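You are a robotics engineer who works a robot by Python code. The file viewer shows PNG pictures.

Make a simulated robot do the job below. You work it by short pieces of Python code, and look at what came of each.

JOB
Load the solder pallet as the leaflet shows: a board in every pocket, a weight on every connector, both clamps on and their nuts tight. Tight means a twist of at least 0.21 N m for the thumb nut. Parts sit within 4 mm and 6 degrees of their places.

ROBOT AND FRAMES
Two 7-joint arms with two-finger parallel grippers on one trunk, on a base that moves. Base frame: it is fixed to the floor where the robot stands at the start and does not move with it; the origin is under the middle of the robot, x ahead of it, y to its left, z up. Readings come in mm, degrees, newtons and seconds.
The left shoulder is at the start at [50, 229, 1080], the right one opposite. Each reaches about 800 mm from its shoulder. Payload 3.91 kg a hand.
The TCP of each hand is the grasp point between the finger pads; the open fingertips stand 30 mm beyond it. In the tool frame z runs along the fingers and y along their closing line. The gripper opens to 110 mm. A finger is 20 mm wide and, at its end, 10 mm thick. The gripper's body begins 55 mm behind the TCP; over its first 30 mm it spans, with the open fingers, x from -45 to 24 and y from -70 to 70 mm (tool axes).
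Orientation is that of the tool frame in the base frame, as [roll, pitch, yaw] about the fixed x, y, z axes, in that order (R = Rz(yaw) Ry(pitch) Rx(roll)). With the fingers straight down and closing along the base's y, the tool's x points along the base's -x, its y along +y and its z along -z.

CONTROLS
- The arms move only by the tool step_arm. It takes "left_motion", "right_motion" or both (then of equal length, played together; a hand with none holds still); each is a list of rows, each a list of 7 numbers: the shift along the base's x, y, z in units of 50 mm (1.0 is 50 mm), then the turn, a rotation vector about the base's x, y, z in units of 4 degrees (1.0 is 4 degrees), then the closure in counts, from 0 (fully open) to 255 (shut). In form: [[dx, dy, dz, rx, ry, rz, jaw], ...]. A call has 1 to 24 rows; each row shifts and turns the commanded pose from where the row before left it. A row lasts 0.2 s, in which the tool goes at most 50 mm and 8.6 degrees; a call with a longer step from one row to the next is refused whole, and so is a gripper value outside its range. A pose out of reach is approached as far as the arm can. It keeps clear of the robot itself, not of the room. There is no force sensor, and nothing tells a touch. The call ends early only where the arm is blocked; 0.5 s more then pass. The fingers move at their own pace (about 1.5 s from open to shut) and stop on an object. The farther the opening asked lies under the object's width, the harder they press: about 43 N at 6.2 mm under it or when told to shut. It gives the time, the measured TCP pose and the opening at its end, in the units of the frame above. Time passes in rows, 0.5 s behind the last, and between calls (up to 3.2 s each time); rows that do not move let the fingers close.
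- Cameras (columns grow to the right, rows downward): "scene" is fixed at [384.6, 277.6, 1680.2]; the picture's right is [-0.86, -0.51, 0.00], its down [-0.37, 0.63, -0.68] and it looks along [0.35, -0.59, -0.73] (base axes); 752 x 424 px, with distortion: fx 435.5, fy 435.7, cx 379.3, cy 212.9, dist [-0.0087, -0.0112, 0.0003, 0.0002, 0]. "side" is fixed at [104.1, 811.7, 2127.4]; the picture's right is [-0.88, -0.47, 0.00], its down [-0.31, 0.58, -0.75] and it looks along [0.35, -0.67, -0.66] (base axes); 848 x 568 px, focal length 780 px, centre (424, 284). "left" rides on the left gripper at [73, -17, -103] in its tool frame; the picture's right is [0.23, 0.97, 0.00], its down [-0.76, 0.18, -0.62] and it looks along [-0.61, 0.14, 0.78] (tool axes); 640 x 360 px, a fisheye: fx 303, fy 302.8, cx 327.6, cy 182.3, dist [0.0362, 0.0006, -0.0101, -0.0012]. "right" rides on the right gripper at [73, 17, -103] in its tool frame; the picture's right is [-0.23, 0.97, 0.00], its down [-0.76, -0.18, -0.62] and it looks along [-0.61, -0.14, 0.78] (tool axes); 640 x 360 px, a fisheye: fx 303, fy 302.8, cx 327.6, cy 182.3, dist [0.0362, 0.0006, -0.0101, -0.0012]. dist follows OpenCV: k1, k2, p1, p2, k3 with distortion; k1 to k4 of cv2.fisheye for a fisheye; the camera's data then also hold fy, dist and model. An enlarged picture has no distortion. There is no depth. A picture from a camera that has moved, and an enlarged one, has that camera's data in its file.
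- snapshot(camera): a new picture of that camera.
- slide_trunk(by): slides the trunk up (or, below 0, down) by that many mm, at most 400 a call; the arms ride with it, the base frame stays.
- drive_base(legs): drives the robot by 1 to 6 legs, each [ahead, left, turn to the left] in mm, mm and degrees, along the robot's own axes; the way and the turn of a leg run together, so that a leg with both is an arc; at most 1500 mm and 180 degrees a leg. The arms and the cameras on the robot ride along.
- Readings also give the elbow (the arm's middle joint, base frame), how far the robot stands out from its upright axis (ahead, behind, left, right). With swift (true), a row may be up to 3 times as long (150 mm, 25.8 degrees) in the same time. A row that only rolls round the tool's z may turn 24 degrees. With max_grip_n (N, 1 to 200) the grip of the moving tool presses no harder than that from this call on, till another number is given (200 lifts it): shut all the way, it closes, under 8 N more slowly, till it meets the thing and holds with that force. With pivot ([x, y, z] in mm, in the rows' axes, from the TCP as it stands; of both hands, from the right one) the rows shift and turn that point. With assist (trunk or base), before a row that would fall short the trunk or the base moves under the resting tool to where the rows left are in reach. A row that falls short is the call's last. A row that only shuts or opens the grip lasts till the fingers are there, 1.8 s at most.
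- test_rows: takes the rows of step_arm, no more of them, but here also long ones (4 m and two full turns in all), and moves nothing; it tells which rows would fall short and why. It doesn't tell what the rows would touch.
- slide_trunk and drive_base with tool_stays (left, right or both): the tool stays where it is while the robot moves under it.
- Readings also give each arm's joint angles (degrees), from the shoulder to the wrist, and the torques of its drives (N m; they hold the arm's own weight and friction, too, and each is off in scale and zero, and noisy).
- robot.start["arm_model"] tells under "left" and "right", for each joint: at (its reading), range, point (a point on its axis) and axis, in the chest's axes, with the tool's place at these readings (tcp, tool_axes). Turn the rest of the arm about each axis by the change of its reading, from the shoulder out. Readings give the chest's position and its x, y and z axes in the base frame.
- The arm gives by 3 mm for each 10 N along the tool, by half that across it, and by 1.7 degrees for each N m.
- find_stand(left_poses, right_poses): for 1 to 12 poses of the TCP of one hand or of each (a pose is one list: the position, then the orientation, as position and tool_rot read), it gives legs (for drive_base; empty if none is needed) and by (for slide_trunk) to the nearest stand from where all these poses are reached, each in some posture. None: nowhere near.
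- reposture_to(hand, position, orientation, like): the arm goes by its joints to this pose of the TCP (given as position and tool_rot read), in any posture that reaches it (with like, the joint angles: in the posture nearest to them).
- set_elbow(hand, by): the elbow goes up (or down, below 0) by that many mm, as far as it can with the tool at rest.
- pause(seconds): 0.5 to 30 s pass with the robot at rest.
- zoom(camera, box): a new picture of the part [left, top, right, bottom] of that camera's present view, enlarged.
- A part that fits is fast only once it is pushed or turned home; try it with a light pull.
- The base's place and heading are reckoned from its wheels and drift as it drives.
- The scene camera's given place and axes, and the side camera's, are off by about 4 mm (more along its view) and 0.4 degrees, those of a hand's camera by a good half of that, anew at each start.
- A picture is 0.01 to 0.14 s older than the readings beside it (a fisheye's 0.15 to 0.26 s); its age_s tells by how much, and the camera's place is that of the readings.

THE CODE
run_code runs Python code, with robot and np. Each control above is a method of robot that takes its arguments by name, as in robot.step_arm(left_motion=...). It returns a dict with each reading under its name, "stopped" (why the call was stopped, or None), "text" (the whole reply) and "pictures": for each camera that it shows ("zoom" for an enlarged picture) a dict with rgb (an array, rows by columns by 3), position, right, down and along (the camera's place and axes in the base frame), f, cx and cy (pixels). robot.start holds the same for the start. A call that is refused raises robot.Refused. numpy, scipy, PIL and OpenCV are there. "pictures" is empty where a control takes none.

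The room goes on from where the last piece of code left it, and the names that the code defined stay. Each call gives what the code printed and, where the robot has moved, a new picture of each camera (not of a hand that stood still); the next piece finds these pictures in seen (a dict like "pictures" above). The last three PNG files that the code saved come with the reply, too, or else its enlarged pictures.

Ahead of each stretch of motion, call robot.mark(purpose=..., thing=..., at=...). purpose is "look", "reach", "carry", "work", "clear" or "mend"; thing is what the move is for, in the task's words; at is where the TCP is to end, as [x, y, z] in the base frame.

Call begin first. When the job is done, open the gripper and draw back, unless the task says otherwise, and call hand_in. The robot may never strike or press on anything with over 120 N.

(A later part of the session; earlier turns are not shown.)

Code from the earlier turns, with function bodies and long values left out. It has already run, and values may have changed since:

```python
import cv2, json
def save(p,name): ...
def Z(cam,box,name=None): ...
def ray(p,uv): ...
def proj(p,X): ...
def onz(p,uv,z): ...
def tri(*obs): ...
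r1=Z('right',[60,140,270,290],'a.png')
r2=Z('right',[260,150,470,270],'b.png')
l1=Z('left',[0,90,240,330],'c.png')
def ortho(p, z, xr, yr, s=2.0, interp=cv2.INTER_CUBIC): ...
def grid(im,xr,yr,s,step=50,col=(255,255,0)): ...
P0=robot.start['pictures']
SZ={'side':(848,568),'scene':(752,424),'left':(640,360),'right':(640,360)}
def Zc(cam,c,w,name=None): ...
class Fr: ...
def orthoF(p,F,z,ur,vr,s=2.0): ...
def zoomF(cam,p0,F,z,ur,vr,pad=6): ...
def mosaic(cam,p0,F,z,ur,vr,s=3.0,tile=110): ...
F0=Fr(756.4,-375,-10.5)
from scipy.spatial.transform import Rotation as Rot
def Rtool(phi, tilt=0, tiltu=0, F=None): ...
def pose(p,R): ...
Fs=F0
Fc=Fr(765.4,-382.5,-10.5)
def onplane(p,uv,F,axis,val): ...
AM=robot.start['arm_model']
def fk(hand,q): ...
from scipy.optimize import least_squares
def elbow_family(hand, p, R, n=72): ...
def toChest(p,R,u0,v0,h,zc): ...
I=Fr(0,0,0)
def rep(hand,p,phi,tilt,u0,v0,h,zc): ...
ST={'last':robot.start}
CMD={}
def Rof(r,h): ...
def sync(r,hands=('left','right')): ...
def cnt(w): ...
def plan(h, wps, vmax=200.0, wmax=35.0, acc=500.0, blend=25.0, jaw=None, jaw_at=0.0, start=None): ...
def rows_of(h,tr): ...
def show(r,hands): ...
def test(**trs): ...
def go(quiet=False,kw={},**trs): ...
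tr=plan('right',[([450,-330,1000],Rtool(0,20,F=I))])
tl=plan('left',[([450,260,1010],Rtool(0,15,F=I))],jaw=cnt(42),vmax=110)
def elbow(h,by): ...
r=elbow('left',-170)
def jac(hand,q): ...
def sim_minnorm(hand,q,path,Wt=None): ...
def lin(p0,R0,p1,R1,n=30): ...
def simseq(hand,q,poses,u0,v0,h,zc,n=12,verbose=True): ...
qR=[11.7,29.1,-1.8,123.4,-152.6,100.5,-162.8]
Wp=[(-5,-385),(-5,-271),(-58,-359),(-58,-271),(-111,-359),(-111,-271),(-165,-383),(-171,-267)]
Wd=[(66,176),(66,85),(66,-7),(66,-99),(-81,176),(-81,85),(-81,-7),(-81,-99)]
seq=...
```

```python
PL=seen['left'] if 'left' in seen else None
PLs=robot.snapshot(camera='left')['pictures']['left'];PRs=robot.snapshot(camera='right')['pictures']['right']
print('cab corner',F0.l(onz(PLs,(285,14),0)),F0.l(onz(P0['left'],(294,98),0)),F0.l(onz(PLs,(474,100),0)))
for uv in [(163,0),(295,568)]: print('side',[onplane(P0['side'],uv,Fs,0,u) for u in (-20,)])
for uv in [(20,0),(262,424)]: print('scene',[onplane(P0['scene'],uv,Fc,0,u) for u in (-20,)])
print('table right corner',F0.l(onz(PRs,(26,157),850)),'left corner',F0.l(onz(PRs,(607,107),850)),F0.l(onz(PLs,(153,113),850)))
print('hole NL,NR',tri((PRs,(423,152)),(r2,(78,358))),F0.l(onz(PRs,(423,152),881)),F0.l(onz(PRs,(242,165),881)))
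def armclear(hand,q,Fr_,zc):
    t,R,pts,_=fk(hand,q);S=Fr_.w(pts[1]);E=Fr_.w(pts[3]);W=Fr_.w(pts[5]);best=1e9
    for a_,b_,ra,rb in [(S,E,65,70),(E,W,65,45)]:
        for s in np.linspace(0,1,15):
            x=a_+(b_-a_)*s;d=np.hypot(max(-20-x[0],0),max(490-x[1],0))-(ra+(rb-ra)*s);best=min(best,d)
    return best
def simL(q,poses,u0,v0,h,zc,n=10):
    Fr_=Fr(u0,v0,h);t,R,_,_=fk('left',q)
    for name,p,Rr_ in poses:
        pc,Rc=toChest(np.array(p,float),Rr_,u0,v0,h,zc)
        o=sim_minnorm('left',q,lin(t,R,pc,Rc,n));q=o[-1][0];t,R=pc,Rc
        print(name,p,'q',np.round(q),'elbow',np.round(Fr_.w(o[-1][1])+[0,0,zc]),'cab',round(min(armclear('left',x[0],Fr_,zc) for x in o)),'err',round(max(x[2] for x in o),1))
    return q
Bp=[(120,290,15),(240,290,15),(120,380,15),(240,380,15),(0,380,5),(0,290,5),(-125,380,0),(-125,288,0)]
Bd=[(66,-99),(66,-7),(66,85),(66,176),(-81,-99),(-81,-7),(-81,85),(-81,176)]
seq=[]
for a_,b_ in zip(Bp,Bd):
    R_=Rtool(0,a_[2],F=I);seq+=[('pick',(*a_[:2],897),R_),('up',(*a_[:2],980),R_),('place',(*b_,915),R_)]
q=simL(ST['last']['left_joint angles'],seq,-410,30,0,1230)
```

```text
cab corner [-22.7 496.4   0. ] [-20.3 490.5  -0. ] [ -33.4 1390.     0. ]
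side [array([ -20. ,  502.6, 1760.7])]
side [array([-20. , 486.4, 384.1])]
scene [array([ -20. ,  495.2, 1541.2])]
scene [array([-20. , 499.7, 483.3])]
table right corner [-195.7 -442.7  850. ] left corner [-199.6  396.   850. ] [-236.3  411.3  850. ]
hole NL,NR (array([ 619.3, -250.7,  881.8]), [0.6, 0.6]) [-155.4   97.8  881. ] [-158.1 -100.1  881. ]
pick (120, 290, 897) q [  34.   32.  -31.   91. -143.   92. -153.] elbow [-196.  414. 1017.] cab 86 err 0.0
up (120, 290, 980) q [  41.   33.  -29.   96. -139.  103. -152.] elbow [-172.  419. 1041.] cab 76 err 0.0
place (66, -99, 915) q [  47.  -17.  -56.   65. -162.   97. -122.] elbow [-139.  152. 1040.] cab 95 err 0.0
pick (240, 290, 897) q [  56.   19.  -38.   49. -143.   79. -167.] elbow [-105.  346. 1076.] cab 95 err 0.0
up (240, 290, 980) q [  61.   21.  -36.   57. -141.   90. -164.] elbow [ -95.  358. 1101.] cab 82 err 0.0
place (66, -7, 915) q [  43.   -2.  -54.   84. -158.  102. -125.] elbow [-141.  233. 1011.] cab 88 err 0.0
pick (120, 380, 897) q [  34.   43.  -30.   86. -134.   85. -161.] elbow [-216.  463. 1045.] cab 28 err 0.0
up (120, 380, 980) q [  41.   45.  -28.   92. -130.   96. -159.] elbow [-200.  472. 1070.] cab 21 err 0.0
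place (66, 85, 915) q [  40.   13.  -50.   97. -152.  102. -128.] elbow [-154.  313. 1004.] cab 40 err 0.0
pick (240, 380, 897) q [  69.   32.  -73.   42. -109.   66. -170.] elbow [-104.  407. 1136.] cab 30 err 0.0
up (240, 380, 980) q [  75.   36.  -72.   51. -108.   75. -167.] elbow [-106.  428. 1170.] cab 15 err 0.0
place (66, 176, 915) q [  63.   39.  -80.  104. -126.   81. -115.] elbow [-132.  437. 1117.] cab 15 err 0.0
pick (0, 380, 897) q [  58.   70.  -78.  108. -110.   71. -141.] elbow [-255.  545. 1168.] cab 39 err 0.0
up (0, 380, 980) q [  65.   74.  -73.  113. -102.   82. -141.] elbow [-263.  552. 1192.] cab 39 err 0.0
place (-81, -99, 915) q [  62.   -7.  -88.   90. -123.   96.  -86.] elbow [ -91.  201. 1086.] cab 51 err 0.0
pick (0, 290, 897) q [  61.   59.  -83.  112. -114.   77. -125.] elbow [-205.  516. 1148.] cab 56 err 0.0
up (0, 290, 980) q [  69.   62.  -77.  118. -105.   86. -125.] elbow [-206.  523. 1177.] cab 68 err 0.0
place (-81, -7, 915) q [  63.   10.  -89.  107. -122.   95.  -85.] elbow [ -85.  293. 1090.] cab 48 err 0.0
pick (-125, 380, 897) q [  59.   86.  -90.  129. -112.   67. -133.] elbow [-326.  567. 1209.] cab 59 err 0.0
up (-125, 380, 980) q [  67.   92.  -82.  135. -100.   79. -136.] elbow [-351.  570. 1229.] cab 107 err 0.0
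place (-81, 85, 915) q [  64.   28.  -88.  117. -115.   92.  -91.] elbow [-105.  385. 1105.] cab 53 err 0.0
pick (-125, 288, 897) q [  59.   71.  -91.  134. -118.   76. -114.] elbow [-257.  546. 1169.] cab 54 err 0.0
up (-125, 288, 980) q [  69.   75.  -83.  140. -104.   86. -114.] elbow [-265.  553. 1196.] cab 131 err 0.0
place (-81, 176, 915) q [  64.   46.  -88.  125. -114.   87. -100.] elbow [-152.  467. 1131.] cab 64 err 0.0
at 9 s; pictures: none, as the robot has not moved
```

```python
robot.mark(purpose='reach',thing='the bench with the solder pallet',at=[450,-300,985])
r=go(right=plan('right',[([450,-300,985],Rtool(-10,30,F=I))],jaw=cnt(42),vmax=120))
r=elbow('right',-70)
tgt=F0.w([-510,25,0]);print(tgt)
```

```text
right t=10.6 tcp [ 448.5 -298.5  987.1] err [-1.5  1.5  2.1] [ 0.2 -0.1 -0.1] w 42.1 elbow [ 136.1 -444.  1022.5] q [17.6, 44.6, -16.4, 124.6, -147.1, 96.8, -137.1] chest z 1230.0
right t=11.8 tcp [ 448.3 -298.8  986.9] err [-1.7  1.2  1.9] [ 0.2 -0.  -0.1] w 42.1 elbow [ 137.1 -346.2  952.6] q [13.3, 21.6, -0.7, 124.5, -163.6, 106.7, -159.5] chest z 1229.6
[479.0, 295.0, 492.0, 404.0]
[ 259.5 -257.5    0. ]
at 12 s; pictures: scene, right, side
```

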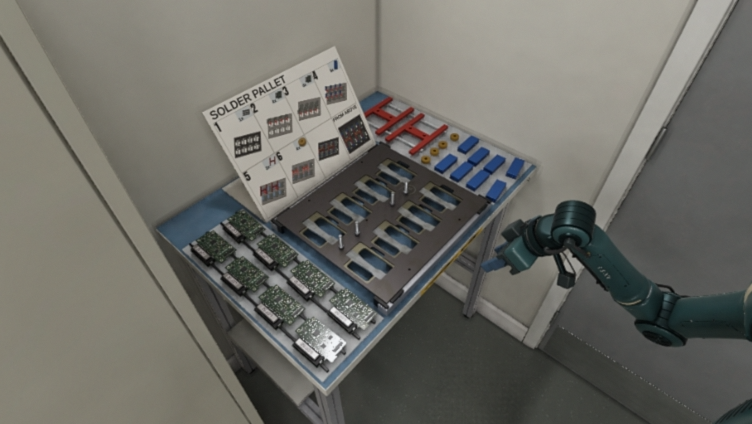

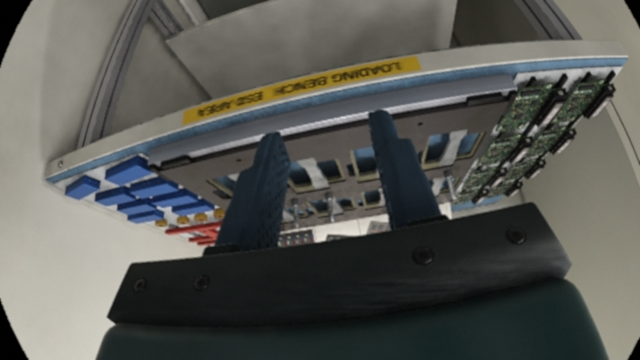

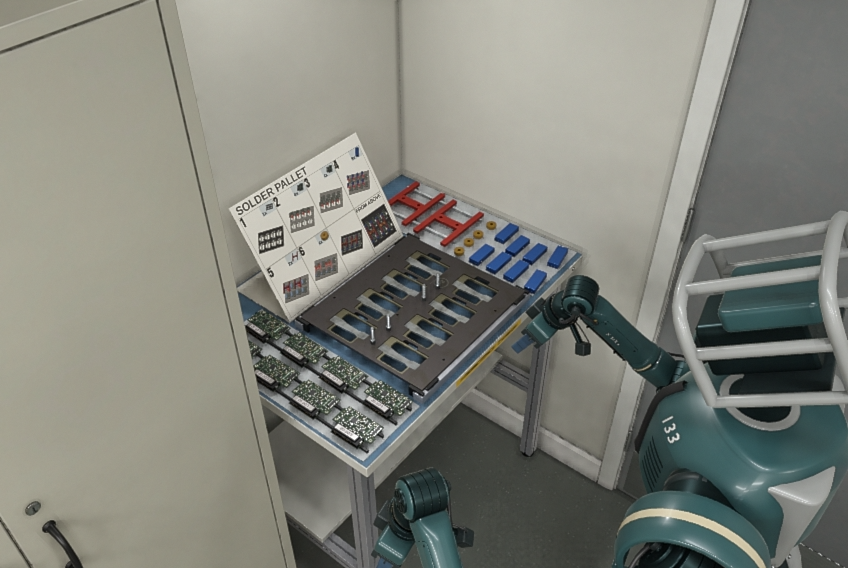

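```python
def big(cam,box,scale=6.):
    W,H=SZ[cam];tw,th=W/scale,H/scale
    nx=max(int(np.ceil((box[2]-box[0]-tw)/(tw*0.88)))+1,1);ny=max(int(np.ceil((box[3]-box[1]-th)/(th*0.88)))+1,1)
    tiles=[Zc(cam,(x,y),tw) for x in np.linspace(box[0]+tw/2,max(box[2]-tw/2,box[0]+tw/2),nx) for y in np.linspace(box[1]+th/2,max(box[3]-th/2,box[1]+th/2),ny)]
    f=float(np.median([t['f'] for t in tiles]))
    lo=np.min([[-t['cx']/t['f'],-t['cy']/t['f']] for t in tiles],0)*f
    hi=np.max([[(t['rgb'].shape[1]-t['cx'])/t['f'],(t['rgb'].shape[0]-t['cy'])/t['f']] for t in tiles],0)*f
    w,h=(hi-lo).astype(int);acc=np.zeros((h,w,3),np.float32);ws=np.zeros((h,w),np.float32)
    for t in tiles:
        s=f/t['f'];A=np.array([[s,0,-lo[0]-s*t['cx']],[0,s,-lo[1]-s*t['cy']]])
        hh,ww=t['rgb'].shape[:2];m=np.minimum.outer(np.minimum(np.arange(hh),np.arange(hh)[::-1]),np.minimum(np.arange(ww),np.arange(ww)[::-1])).astype(np.float32)
        m=cv2.warpAffine(np.clip(m-1,0,30),A,(w,h));acc+=cv2.warpAffine(t['rgb'].astype(np.float32),A,(w,h),flags=cv2.INTER_CUBIC)*m[...,None];ws+=m
    o={k:tiles[0][k] for k in ('position','right','down','along')};o.update(f=f,cx=-lo[0],cy=-lo[1],rgb=np.clip(acc/np.maximum(ws,1e-3)[...,None],0,255).astype(np.uint8))
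    return o
BS0=big('side',[232,168,592,482]);BC0=big('scene',[180,85,542,385])
print(BS0['rgb'].shape,BC0['rgb'].shape)
R0a=Z('right',[180,80,520,240]);R0b=Z('right',[40,120,260,260]);R0c=Z('right',[440,50,630,220]);R0r=ST['last']
robot.mark(purpose='reach',thing='the bench with the solder pallet',at=[750,-83,1010])
r=robot.drive_base(legs=[[282,-233,-10.5]]);sync(r);print(r['text'])
print(F0.l([*r['robot x, y, heading'][:2],0]))
a3=Zc('side',(600,430),420,'a.png');b3=Zc('scene',(550,320),400,'b.png')
```

```text
(1883, 2159, 3) (1788, 2167, 3)
time_s: 14.5
left_position: [742.6, -73.2, 1011.9]
left_tool_rot: [-180.0, 15.0, 170.0]
left_gripper_width: 42.3
left_joint angles: [33.6, 39.3, -23.3, 116.6, -132.9, 112.2, -143.0]
left_joint torques: [7.37, 4.86, 4.32, 0.88, -0.23, -0.33, 0.04]
left_elbow: [525.4, 129.0, 1034.8]
right_position: [643.6, -622.1, 986.6]
right_tool_rot: [179.8, 30.0, 159.8]
right_gripper_width: 42.1
right_joint angles: [13.3, 21.7, -0.8, 124.5, -163.5, 106.7, -159.4]
right_joint torques: [7.93, 3.87, 1.95, 4.56, -0.26, -0.55, 0.12]
right_elbow: [330.9, -615.2, 952.0]
trunk travel left (down, up): [-450.0, 53.0]
robot x, y, heading: [253.1, -249.3, -10.1]
stands out: [478.0, 295.0, 492.0, 404.0]
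chest position: [255.0, -250.2, 1229.9]
chest axes: [[0.9848, -0.1738, 0.0005], [0.1738, 0.9848, -0.0002], [-0.0005, 0.0003, 1.0]]
[-517.8   31.9    0. ]
at 15 s; pictures: scene, right, left, side, a.png, b.png
```

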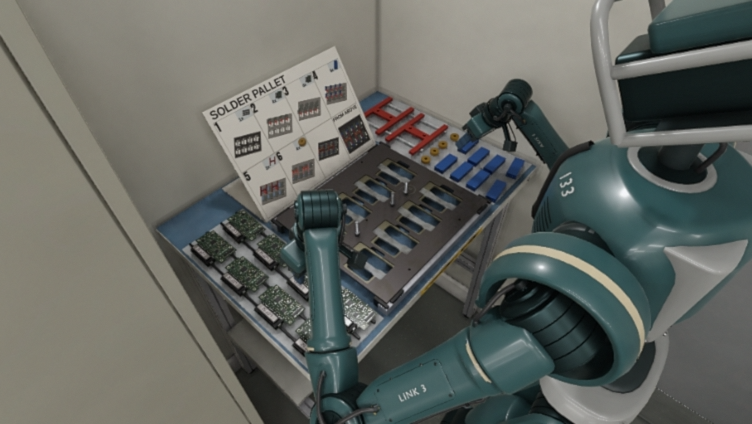

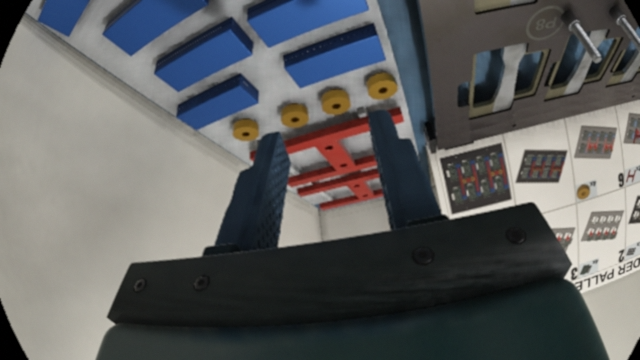

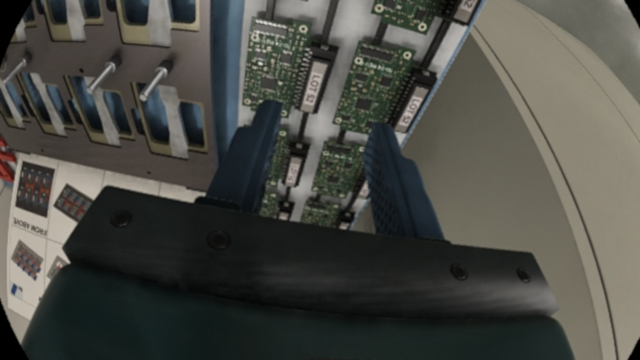

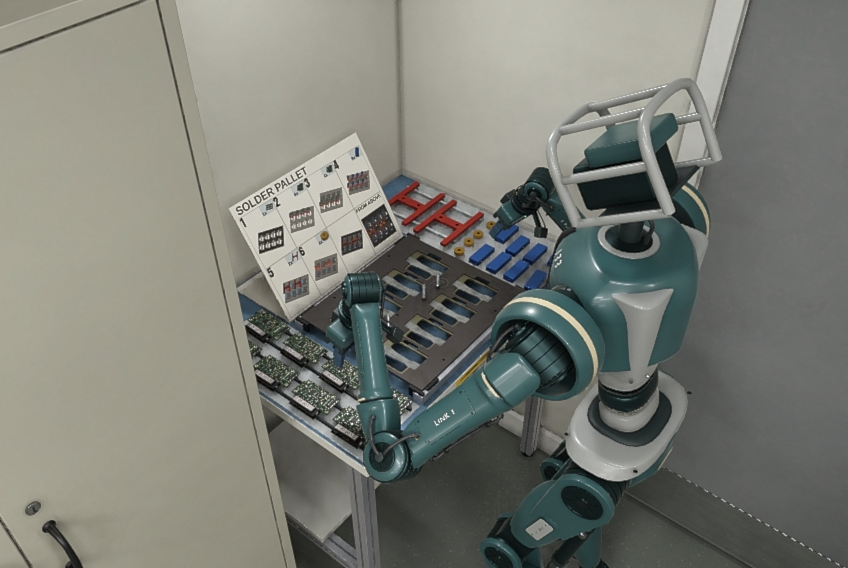

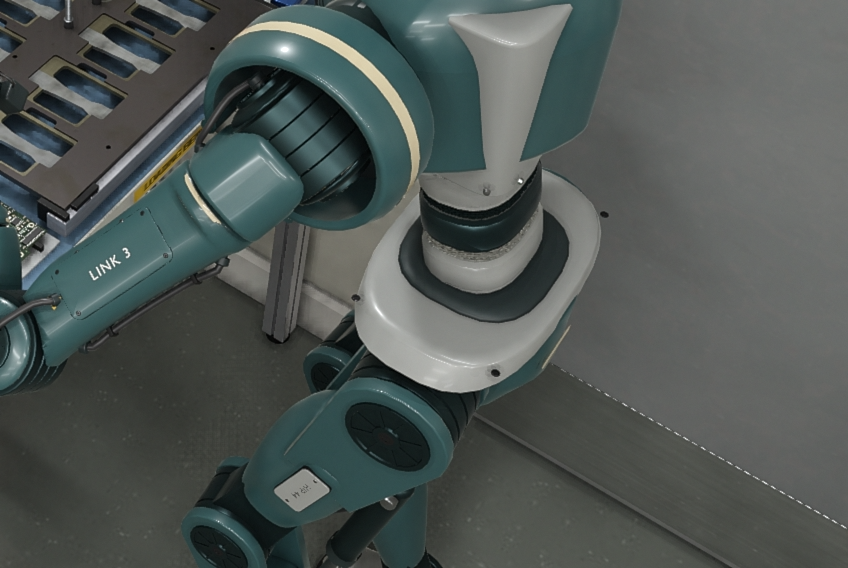

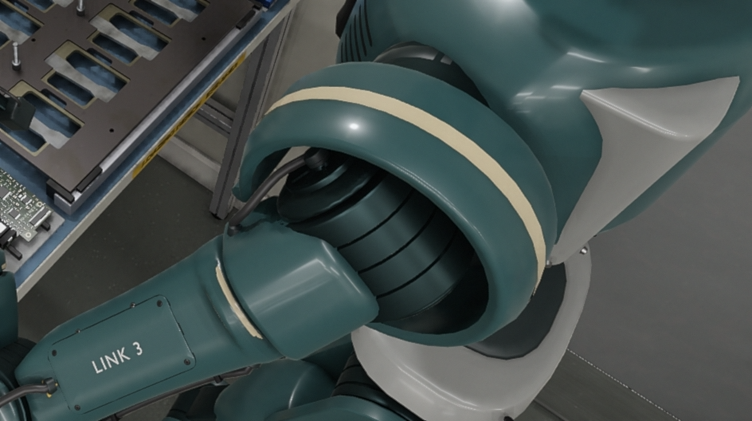

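```python
FRb=Fr(254,-249.7,-10.1)
for y in (130,170,200):
    print(y,'knee c',onplane(a3,(213,545),FRb,1,y),'knee front',onplane(a3,(180,530),FRb,1,y),'hip c',onplane(a3,(388,435),FRb,1,y),'thigh top',onplane(a3,(262,440),FRb,1,y-40))
# symmetric pair of screws on the pelvis
def sym(p,a,b):
    o1,d1=ray(p,a);o2,d2=ray(p,b);o=FRb.l(o1);d1=d1@FRb.R;d2=d2@FRb.R
    m=np.array([1,-1,1]);A=np.stack([d1,-d2*m],1);t=np.linalg.lstsq(A,o*m-o,rcond=None)[0];return o+d1*t[0],o+d2*t[1]
print('knee sym',sym(a3,(235,475),(322,372)))
print('pelvis front',[onplane(a3,(356,298),FRb,1,y) for y in (0,50)], 'side',onplane(a3,(495,372),FRb,0,0))
print('shelf', Fs.l(onz(P0['side'],(322,541),400)), Fs.l(onz(P0['side'],(502,388),400)),F0.l([659.6,-751.1,404.2]))
c3=Zc('side',(560,510),200,'a.png')
La=Z('left',[0,0,260,200],'b.png');Lb=Z('left',[230,0,490,200],'c.png')
```

```text
130 knee c [138.1 130.  381.3] knee front [185.5 130.  365.1] hip c [-39.9 130.  781.1] thigh top [113.   90.  579.5]
170 knee c [116.9 170.  459.9] knee front [162.2 170.  444.4] hip c [-53.2 170.  841.7] thigh top [ 93.7 130.  646.1]
200 knee c [101.  200.  518.9] knee front [144.6 200.  503.9] hip c [-63.1 200.  887.1] thigh top [ 79.3 160.  696.2]
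knee sym (array([139. ,  94. , 487.4]), array([133.7, -94. , 485.8]))
pelvis front [array([ 70.9,   0. , 777.4]), array([ 51. ,  50. , 843.6])] side [   0.  -376.2  287.9]
shelf [-28.7 400.6 400. ] [ -97.4 -281.7  400. ] [ -26.6 -387.4  404.2]
at 15 s; pictures: a.png, b.png, c.png
```

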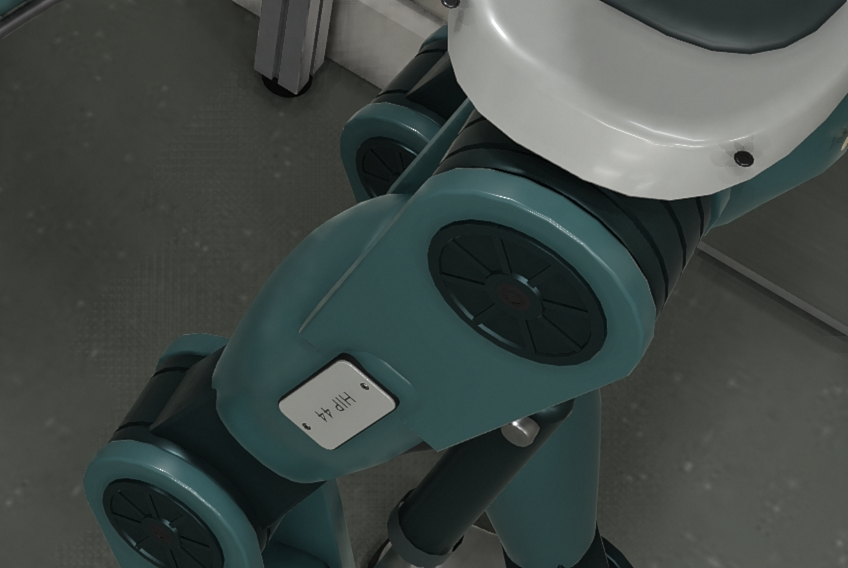

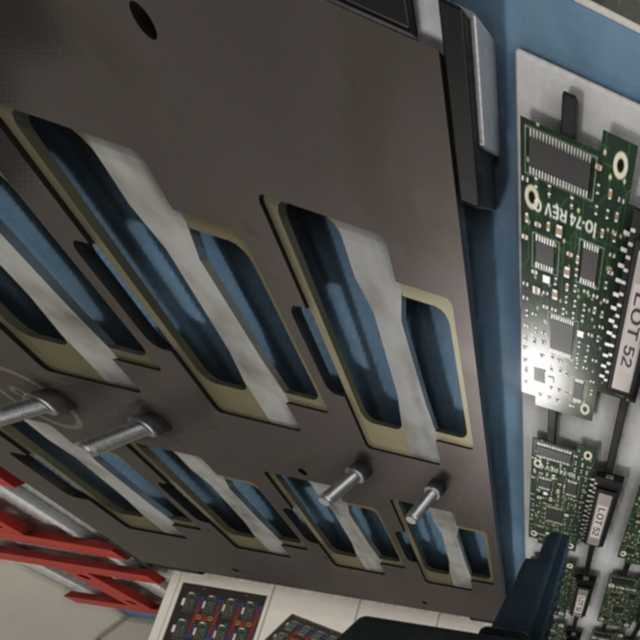

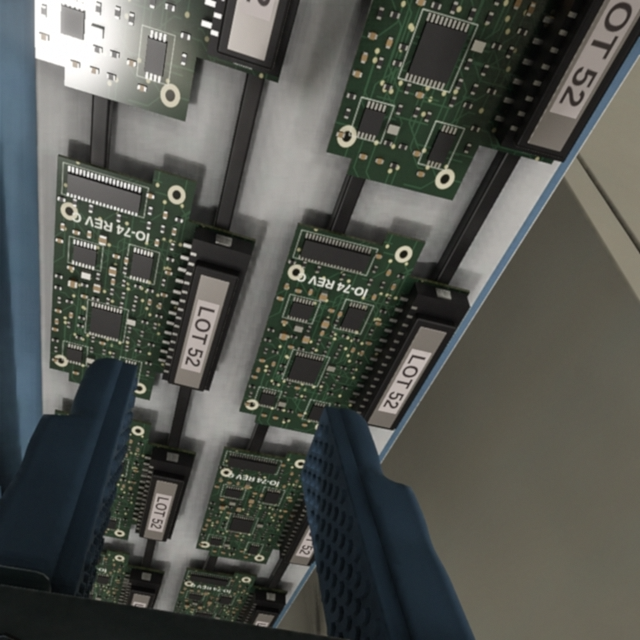

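```python
def hshot(h,box=(40,0,600,250),scale=3.2):
    # tiles of a hand camera, with the readings
    W,H=SZ[h];tw=W/scale
    nx=max(int(np.ceil((box[2]-box[0]-tw)/(tw*0.85)))+1,1);ny=max(int(np.ceil((box[3]-box[1]-tw)/(tw*0.85)))+1,1)
    T=[]
    for x in np.linspace(box[0],max(box[2]-tw,box[0]),nx):
        for y in np.linspace(box[1],max(box[3]-tw,box[1]),ny):
            T.append(Z(h,[float(x),float(y),float(min(x+tw,W)),float(min(y+tw,H))]))
    r=ST['last']
    return dict(h=h,tiles=T,p=np.array(r[h+'_position']),R=Rof(r,h),w=r[h+'_gripper_width'],cmd=CMD[h],base=r['robot x, y, heading'],raw=robot.snapshot(camera=h)['pictures'][h])
SH={}
SH['L1']=hshot('left');SH['R1']=hshot('right')
for k in SH:
    s=SH[k];t=s['tiles'][0];print(k,len(s['tiles']),[round(x['f']) for x in s['tiles']],t['rgb'].shape)
    np.set_printoptions(precision=3,suppress=True)
    print((t['position']-s['p'])@s['R'],t['right']@s['R'],t['down']@s['R'],t['along']@s['R'])
for h in ('left','right'):
    t=P0[h];R_=Rof(robot.start,h);print((t['position']-robot.start[h+'_position'])@R_,t['right']@R_,t['along']@R_)
np.set_printoptions(precision=1,suppress=True)
fL1=Z('left',[222,85,312,175],'a.png');fL2=Z('left',[345,110,435,200],'b.png')
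fR1=Z('right',[225,115,315,205]);fR2=Z('right',[350,95,440,185])
save(np.hstack([fR1['rgb'],fR2['rgb']]),'c.png')
```

```text
L1 8 [474, 544, 777, 835, 793, 852, 523, 592] (640, 640, 3)
[  73.081  -15.952 -101.265] [0.227 0.974 0.001] [-0.761  0.178 -0.623] [-0.607  0.141  0.782]
R1 8 [474, 544, 777, 835, 793, 852, 523, 592] (640, 640, 3)
[  72.958   15.661 -101.997] [-0.227  0.974  0.   ] [-0.763 -0.177 -0.622] [-0.606 -0.141  0.783]
[  74.006  -16.871 -101.271] [0.227 0.974 0.001] [-0.609  0.141  0.781]
[  73.02    15.1   -102.928] [-0.228  0.974 -0.001] [-0.606 -0.141  0.783]
at 15 s; pictures: a.png, b.png, c.png
```

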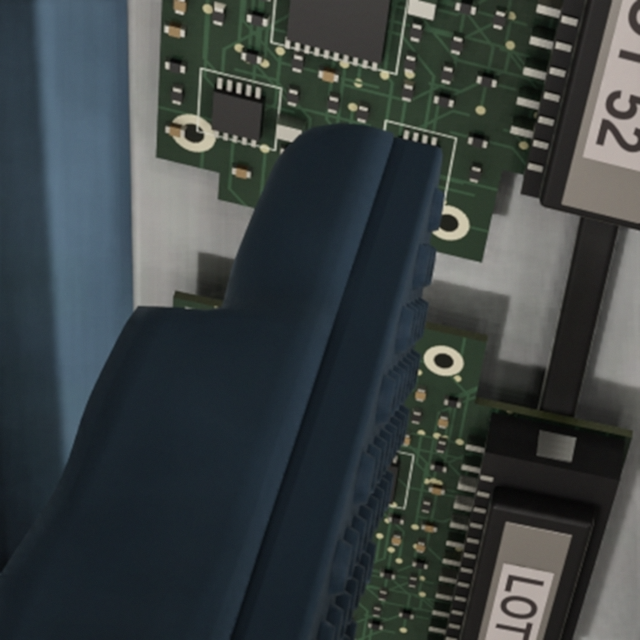

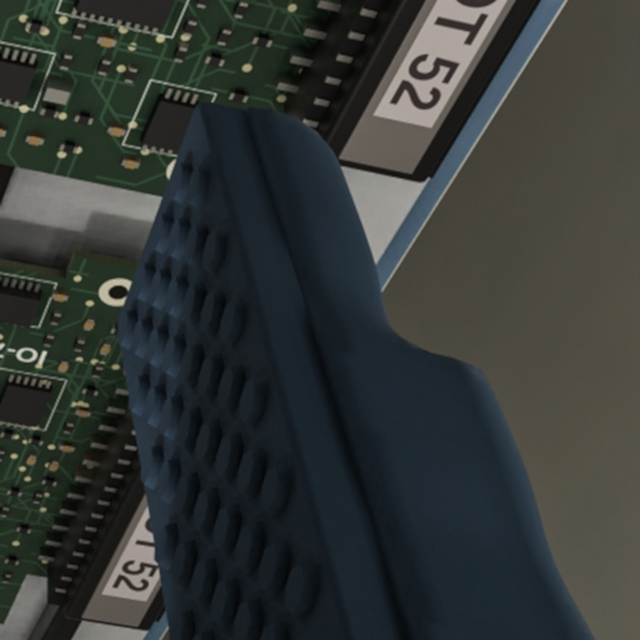

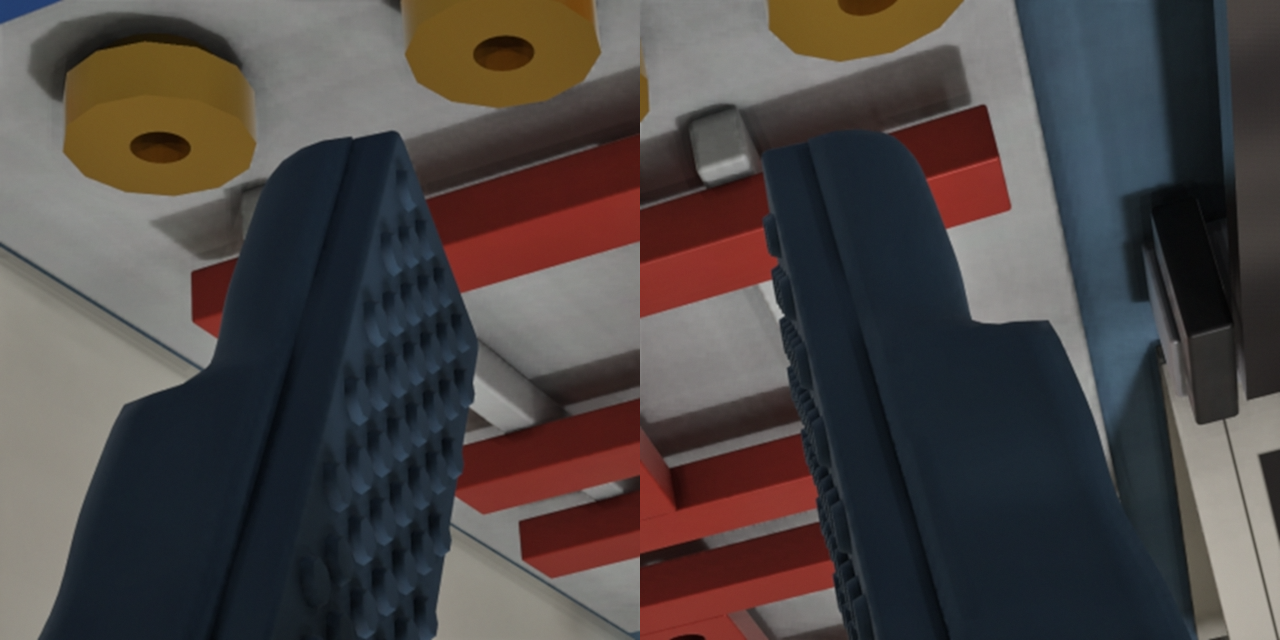

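```python
def camT(t): return np.array(t['position'],float),np.stack([t['right'],t['down'],t['along']],1)
def orthoR(M):
    U,_,Vt=np.linalg.svd(M);return U@Vt
NOM={}
for h,sg in (('left',1),('right',-1)):
    NOM[h]=(np.array([73.2,-16.6*sg,-102.4]),orthoR(np.stack([[0.227*sg,0.974,0],[-0.7615,0.178*sg,-0.623],[-0.607,0.141*sg,0.782]],1)))
def toolray(h,t,uv):
    d=np.array([(uv[0]-t['cx'])/t['f'],(uv[1]-t['cy'])/t['f'],1]);return NOM[h][0],NOM[h][1]@d
def toolpt(h,t,uv,ax,val):
    o,d=toolray(h,t,uv);return o+d*(val-o[ax])/d[ax]
np.set_printoptions(precision=2,suppress=True)
for nm,h,t,uv in [('L- pad','left',fL1,(441,148)),('L+ pad','left',fL2,(201,104)),('L+ far','left',fL2,(120,325)),('L- seam','left',fL1,(394,138)),('L+ seam','left',fL2,(247,111)),('L- step','left',fL1,(135,307)),('L+ step','left',fL2,(482,371)),
    ('R- pad','right',fR1,(399,131)),('R+ pad','right',fR2,(123,151)),('R- far','right',fR1,(477,345)),('R- seam','right',fR1,(353,139)),('R+ seam','right',fR2,(168,142)),('R- step','right',fR1,(123,405)),('R+ step','right',fR2,(408,321))]:
    print(nm,toolpt(h,t,uv,2,30),toolpt(h,t,uv,0,10))
# start pictures, fingers 110 open
print('R110',toolpt('right',r1,(531,149),2,30),toolpt('right',r1,(561,207),2,30))
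print('L110',toolpt('left',l1,(416,49),2,30),toolpt('left',l1,(416,78),2,30),toolpt('left',l1,(604,90),2,30),toolpt('left',l1,(592,113),2,30))
```

```text
L- pad [ 12.61 -24.18  30.  ] [ 10.   -24.5   35.71]
L+ pad [12.47 21.05 30.  ] [10.   22.58 35.38]
L+ far [-7.05 21.02 30.  ] [10.   13.03  1.87]
L- seam [ 12.6  -27.47  30.  ] [ 10.   -27.94  35.68]
L+ seam [12.69 24.48 30.  ] [10.   26.3  35.89]
L- step [ -4.84 -44.55  30.  ] [ 10.   -39.24   4.82]
L+ step [-4.68 50.32 30.  ] [10.   37.71  5.05]
R- pad [  7.56 -23.12  30.  ] [ 10.   -21.64  25.07]
R+ pad [ 7.75 21.35 30.  ] [10.   21.19 25.44]
R- far [-11.96 -23.29  30.  ] [ 10.   -13.    -4.14]
R- seam [  7.69 -26.63  30.  ] [ 10.   -25.11  25.34]
R+ seam [ 7.7  24.59 30.  ] [10.   24.31 25.36]
R- step [-11.09 -52.94  30.  ] [ 10.   -35.54  -3.13]
R+ step [-11.09  40.53  30.  ] [10.   34.54 -3.13]
R110 [  7.15 -57.53  30.  ] [-11.58 -57.89  30.  ]
L110 [ 12.22 -58.61  30.  ] [ -6.31 -58.97  30.  ] [12.04 56.34 30.  ] [-6.15 56.55 30.  ]
at 15 s; pictures: none, as the robot has not moved
```

```python
def crop(t,c,r,k):
    A=np.array([[k,0,-(c[0]-r)*k],[0,k,-(c[1]-r)*k]],float)
    im=cv2.warpAffine(t['rgb'],A,(int(2*r*k),int(2*r*k)),flags=cv2.INTER_CUBIC)
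    return im
def gam(im,g=0.6): return (255*(im/255.)**g).astype(np.uint8)
def finger_ortho(h,t,yc,xp=10.,s=16):
    zs=np.arange(42,-8,-1/s);ys=np.arange(yc-16,yc+16,1/s);Y,Zz=np.meshgrid(ys,zs)
    X=np.stack([np.full(Y.size,xp),Y.ravel(),Zz.ravel()],1)
    c=dict(t);c.update(position=NOM[h][0],right=NOM[h][1][:,0],down=NOM[h][1][:,1],along=NOM[h][1][:,2])
    uv=proj(c,X).reshape(Y.shape+(2,)).astype(np.float32)
    return gam(cv2.remap(t['rgb'],uv[...,0],uv[...,1],cv2.INTER_CUBIC))
xL=14.;xR=8.5
ims=[finger_ortho('left',fL1,-31,xL,10),finger_ortho('left',l1,-31-33.95,xL,10),finger_ortho('left',fL2,28,xL,10),finger_ortho('left',l1,28+33.95,xL,10)]
im=np.hstack(ims)
ims=[finger_ortho('right',fR1,-31,xR,10),finger_ortho('right',r1,-31-33.95,xR,10),finger_ortho('right',fR2,29,xR,10),finger_ortho('right',P0['right'],29+33.95,xR,10)]
im=np.vstack([im,np.hstack(ims)])
for x in range(0,im.shape[1],40): im[:,x]=(im[:,x]*0.7+np.array([76,76,0])).astype(np.uint8)
for y in range(0,im.shape[0],50): im[y]=(im[y]*0.7+np.array([76,76,0])).astype(np.uint8)
save(im,'a.png')
```

```text
at 15 s; pictures: a.png
```

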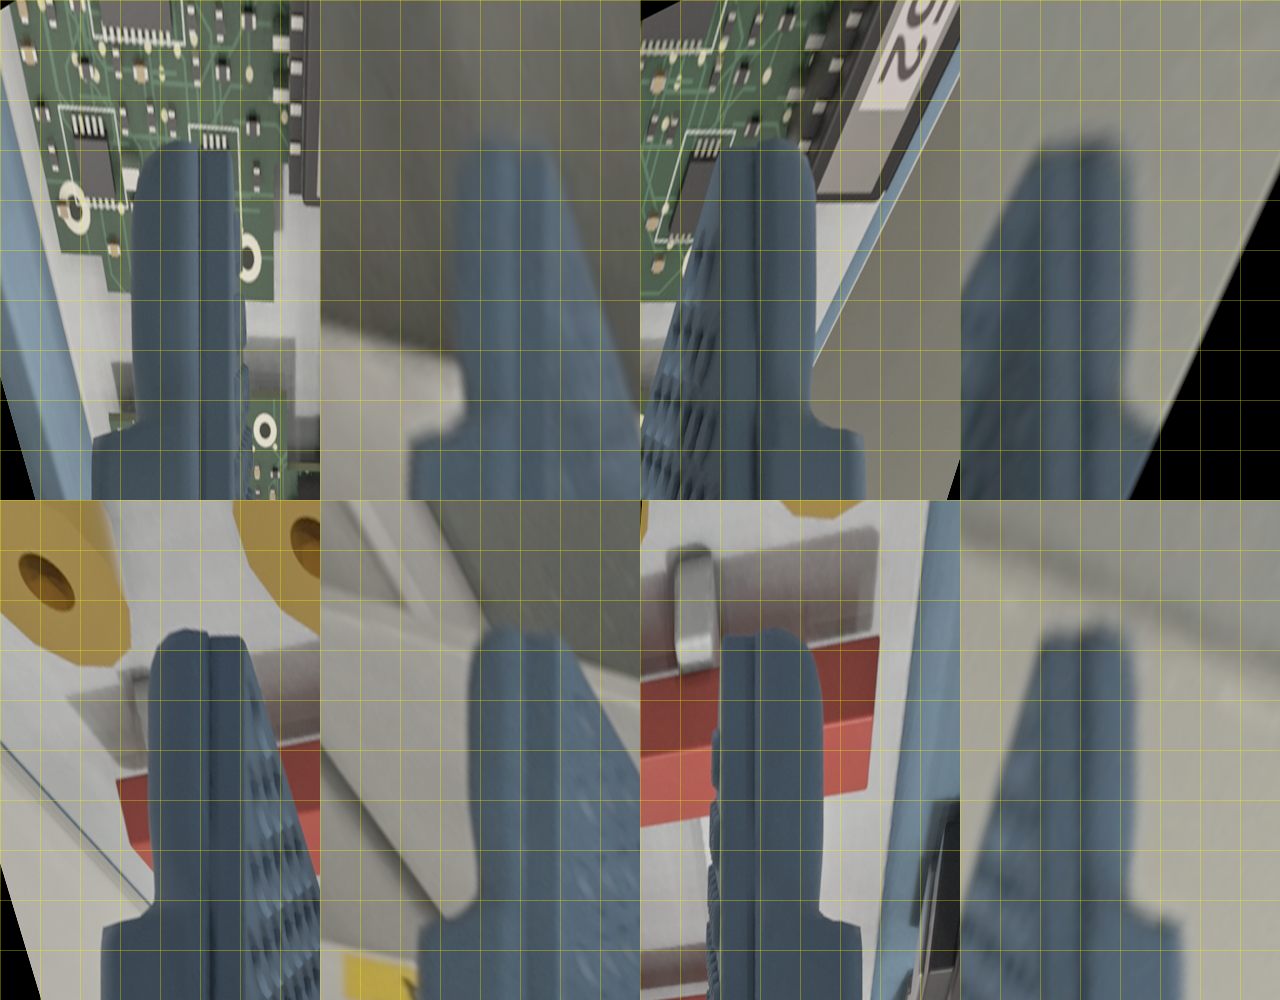

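```python
from scipy.ndimage import map_coordinates, gaussian_filter1d
DEL={'left':np.array([-4.66,1.81,3.0]),'right':np.array([0.5,0.53,2.4])}
DROT={'left':np.eye(3),'right':np.eye(3)}
def sample(t,X):
    uv=proj(t,X.reshape(-1,3)).astype(np.float32);H,W=t['rgb'].shape[:2]
    front=((X.reshape(-1,3)-t['position'])@np.array(t['along']))>0
    ok=(uv[:,0]>2)&(uv[:,0]<W-3)&(uv[:,1]>2)&(uv[:,1]<H-3)&front
    uv=uv.reshape(X.shape[:-1]+(2,))
    return cv2.remap(t['rgb'],uv[...,0],uv[...,1],cv2.INTER_LINEAR).astype(np.float32),ok.reshape(X.shape[:-1])
def edge_meas(samp,F,z,axis,val,lo,hi,sgn,rng=3.0,step=0.1):
    # edge at coordinate[axis]=val, running lo..hi; sgn: direction from the top face into the hole. returns the edge's coordinate
    t=np.arange(-rng,rng+1e-6,step);s=np.linspace(lo,hi,max(int((hi-lo)*3),5))
    T,S_=np.meshgrid(t,s);X=np.zeros(T.shape+(3,));X[...,axis]=val+sgn*T;X[...,1-axis]=S_;X[...,2]=z
    c,ok=samp(F.w(X))
    if not ok.all(): return None
    pr=c.mean(0);n0=max(int(0.5/step),3);ref=pr[:n0].mean(0);d=np.linalg.norm(pr-ref,axis=1)
    g=np.linalg.norm(gaussian_filter1d(pr,1.5,axis=0,order=1),axis=1)
    idx=np.where(d>max(14,0.16*np.linalg.norm(ref)))[0]
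    if len(idx)==0: return None
    i=idx[0];a_=max(i-4,1);b_=min(i+5,len(t)-1)
    if b_-a_<4: return None
    k=a_+int(np.argmax(g[a_:b_]))
    while 0<k<len(t)-2 and g[k+1]>g[k] and k<i+8:k+=1
    if k<=0 or k>=len(t)-1: return None
    den=g[k-1]-2*g[k]+g[k+1];o=0.5*(g[k-1]-g[k+1])/den if den<0 else 0
    return val+sgn*(t[k]+np.clip(o,-1,1)*step),ref
PV,PU=91.7,147.6
def pocket_edges(i,j,g):
    du=-i*g['PU'];dv=-j*g['PV']
    E=[('uF',0,g['uF']+du,117+dv,158+dv,-1),('uN',0,g['uN']+du,117+dv,158+dv,1),('uFe',0,g['uFe']+du,168+dv,185+dv,-1),('uNe',0,g['uNe']+du,168+dv,185+dv,1),
       ('vL',1,g['vL']+dv,34+du,50+du,-1),('vL',1,g['vL']+dv,90+du,100+du,-1),('vR',1,g['vR']+dv,20+du,46+du,1),('vR',1,g['vR']+dv,94+du,117+du,1),('vM',1,g['vM']+dv,108+du,118+du,-1),('vM',1,g['vM']+dv,18.5+du,26+du,-1)]
    return E
G=dict(PU=PU,PV=PV,uF=121.6,uN=15.2,uFe=103.6,uNe=29.0,vL=189.,vR=112.3,vM=163.)
for i in range(2):
    for j in range(4):
        o=[]
        for nm,ax,val,lo,hi,sg in pocket_edges(i,j,G):
            m=edge_meas(lambda X:sample(BS0,X),F0,881,ax,val,lo,hi,sg,2.0)
            o.append('%s %.2f'%(nm,m[0]-val) if m else nm+' --')
        print(i,j,' '.join(o))
```

```text
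0 0 uF 0.07 uN -0.17 uFe 0.12 uNe 0.03 vL -0.04 vL -0.06 vR -0.17 vR -0.13 vM 0.01 vM 0.00
0 1 uF 0.12 uN -- uFe 0.16 uNe 0.07 vL -0.01 vL -0.03 vR -0.18 vR -0.12 vM 0.01 vM 0.65
0 2 uF 0.18 uN -0.09 uFe 0.21 uNe 0.11 vL -0.02 vL -0.02 vR -0.31 vR -0.14 vM 0.05 vM 0.03
0 3 uF 0.23 uN -- uFe 0.26 uNe 0.14 vL -0.06 vL -0.07 vR -0.21 vR -0.18 vM -0.00 vM 0.01
1 0 uF 0.16 uN -- uFe 0.20 uNe 0.08 vL -0.07 vL -0.06 vR -0.25 vR -0.21 vM -0.02 vM -0.05
1 1 uF 0.19 uN -- uFe 0.23 uNe 0.11 vL -0.09 vL -0.05 vR -0.26 vR -0.21 vM -0.01 vM -0.04
1 2 uF 0.22 uN -- uFe 0.23 uNe 0.13 vL -0.10 vL -- vR -0.30 vR -0.25 vM -0.02 vM -0.08
1 3 uF 0.24 uN -- uFe 0.28 uNe 0.14 vL -0.19 vL -1.70 vR -0.36 vR -0.32 vM -0.14 vM -0.17
at 15 s; pictures: none, as the robot has not moved
```

```python
G.update(uF=121.8,uN=15.1,uFe=103.8,uNe=29.1,vL=188.95,vR=112.1,vM=163.0,PU=147.55,PV=91.72)
class F6:
    def __init__(s,R,o): s.R=np.array(R);s.o=np.array(o,float);s.th=np.degrees(np.arctan2(s.R[1,0],s.R[0,0]))
    def w(s,p): return np.array(p,float)@s.R.T+s.o
    def l(s,p): return (np.array(p,float)-s.o)@s.R
def bump(F,x,piv):
    # shift by x[:3], yaw x[3], tilts x[4:6] (deg), about the local point piv
    x=np.r_[x,np.zeros(6-len(x))];dR=Rot.from_rotvec(np.radians([x[4],x[5],x[3]])).as_matrix();piv=np.array(piv,float)
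    return F6(F.R@dR,F.o+F.R@(piv+x[:3]-dR@piv))
def ctiles(s):
    out=[]
    for t in s['tiles']:
        c=dict(t);h=s['h'];M=orthoR(camT(t)[1]);Rt=M@NOM[h][1].T
        M=Rt@DROT[h]@NOM[h][1]
        c.update(position=np.array(t['position'])+Rt@DEL[h],right=M[:,0],down=M[:,1],along=M[:,2]);out.append(c)
    return out
MOUNT={'left':np.array([73.2,-16.6,-102.4]),'right':np.array([73.2,16.6,-102.4])}
def toolpose(s):
    t=s['tiles'][0];h=s['h'];Rt=orthoR(camT(t)[1])@NOM[h][1].T
    return np.array(t['position'])-Rt@MOUNT[h],Rt
def hidden(s,X,extra=()):
    p,R=toolpose(s);h=s['h'];o=MOUNT[h]+DEL[h];d=(X.reshape(-1,3)-p)@R-o;w=s['w']/2;hid=np.zeros(len(d),bool)
    boxes=[([-11,w-1,0],[11,w+11.5,31]),([-11,-w-11.5,0],[11,-w+1,31]),([-12,w-1,-56],[12,w+24,3]),([-12,-w-24,-56],[12,-w+1,3]),([-46,-75,-120],[25,75,-53])]+list(extra)
    for lo,hi in boxes:
        with np.errstate(divide='ignore',invalid='ignore'):
            t1=(np.array(lo)-o)/d;t2=(np.array(hi)-o)/d
        tn=np.minimum(t1,t2).max(1);tf=np.maximum(t1,t2).min(1);hid|=(tn<tf)&(tn<1)&(tf>0)
    return hid.reshape(X.shape[:-1])
def sampler(s,mask=True,extra=()):
    T=ctiles(s)
    def f(X):
        out=np.zeros(X.shape,np.float32);best=np.zeros(X.shape[:-1])
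        Xc=X.reshape(-1,3)
        for t in T:
            uv=proj(t,Xc).astype(np.float32);H,W=t['rgb'].shape[:2];zz=(Xc-t['position'])@t['along']
            m=np.minimum(np.minimum(uv[:,0],W-1-uv[:,0]),np.minimum(uv[:,1],H-1-uv[:,1]))-2;m[zz<=0]=0
            # prefer tiles that hold the whole patch
            m=np.where(m>0,m+(1e4 if (m>0).all() else 0),0).reshape(X.shape[:-1])
            use=m>best
            if use.any():
                uv=uv.reshape(X.shape[:-1]+(2,));c=cv2.remap(t['rgb'],uv[...,0],uv[...,1],cv2.INTER_LINEAR);out[use]=c[use];best[use]=m[use]
        ok=best>0
        if mask: ok&=~hidden(s,X,extra)
        return out,ok
    return f
def orthoS(s,F,z,ur,vr,sc=3.0,mask=False):
    us=np.arange(ur[1],ur[0],-1/sc);vs=np.arange(vr[1],vr[0],-1/sc);V,U=np.meshgrid(vs,us)
    X=F.w(np.stack([U,V,np.full(U.shape,z)],-1))
    c,ok=(sampler(s,mask)(X) if 'tiles' in s else sample(s,X));c[~ok]*=0.3
    return c.astype(np.uint8)
def campos(s): return ctiles(s)[0]['position'] if 'tiles' in s else np.array(s['position'],float)
def fit_pallet(s,F,dof=4,skip=(),rngs=(3.5,2.0,1.5),maxd=330,extra=(),verbose=True,piv=None):
    sp=sampler(s,True,extra) if 'tiles' in s else (lambda X:sample(s,X));o=campos(s)
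    for rng in rngs:
        obs=[]
        for i in range(2):
            for j in range(4):
                if (i,j) in skip: continue
                for nm,ax,val,lo,hi,sg in pocket_edges(i,j,G):
                    n=max(int(round((hi-lo)/14)),1)
                    for k in range(n):
                        l2=lo+(hi-lo)*k/n;h2=lo+(hi-lo)*(k+1)/n;X=np.zeros(3);X[ax]=val;X[1-ax]=(l2+h2)/2;X[2]=881
                        dist=np.linalg.norm(F.w(X)-o)
                        if 'tiles' in s and dist>maxd: continue
                        m=edge_meas(sp,F,881,ax,val,l2,h2,sg,rng)
                        if m is None: continue
                        ref=m[1]
                        if not(ref[0]>=ref[2]-2 and ref[0]-ref[2]<0.33*ref[0] and ref[0]>=ref[1]-2 and ref[0]>25): continue
                        X[ax]=m[0];obs.append((F.w(X),ax,val,min(1,150/dist) if 'tiles' in s else 1,(i,j,nm)))
        Xw=np.array([x[0] for x in obs]);axs=np.array([x[1] for x in obs]);vals=np.array([x[2] for x in obs]);wt=np.array([x[3] for x in obs])
        pv=F.l(Xw.mean(0)) if piv is None else piv
        def res(x):
            F2=bump(F,x,pv);ol=F2.l(o);d=F2.l(Xw)-ol;Y=ol+d*((881-ol[2])/d[:,2])[:,None]
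            return (Y[np.arange(len(Y)),axs]-vals)*wt
        sol=least_squares(res,np.zeros(dof),loss='cauchy',f_scale=0.15 if rng<2.5 else 0.5);F=bump(F,sol.x,pv)
    r_=sol.fun
    if verbose: print('pallet fit n',len(r_),'(u %d, v %d)'%((axs==0).sum(),(axs==1).sum()),'inl',int((abs(r_)<0.3).sum()),'mad %.3f'%np.median(abs(r_)),'centre',F.w([0,0,881]),'yaw %.2f'%F.th,'tilt',np.degrees(F.R[2,:2]))
    return F
def draw_pockets(im,ur,vr,sc,col=(255,60,60)):
    im=im.copy()
    for i in range(2):
        for j in range(4):
            P=np.array([(G['uF'],G['vR']),(G['uF'],G['vM']),(G['uFe'],G['vM']),(G['uFe'],G['vL']),(G['uNe'],G['vL']),(G['uNe'],G['vM']),(G['uN'],G['vM']),(G['uN'],G['vR'])])-[i*G['PU'],j*G['PV']]
            cv2.polylines(im,[np.round(np.stack([(vr[1]-P[:,1])*sc,(ur[1]-P[:,0])*sc],1)*16).astype(np.int32)],True,col,1,cv2.LINE_AA,4)
    return im
ur=(-190,190);vr=(-60,420)
save(grid(draw_pockets(orthoS(SH['L1'],F0,881,ur,vr,2.5,True),ur,vr,2.5),ur,vr,2.5,50),'a.png')
ur=(-190,190);vr=(-460,20)
save(grid(draw_pockets(orthoS(SH['R1'],F0,881,ur,vr,2.5,True),ur,vr,2.5),ur,vr,2.5,50),'b.png')
```

```text
at 15 s; pictures: a.png, b.png
```

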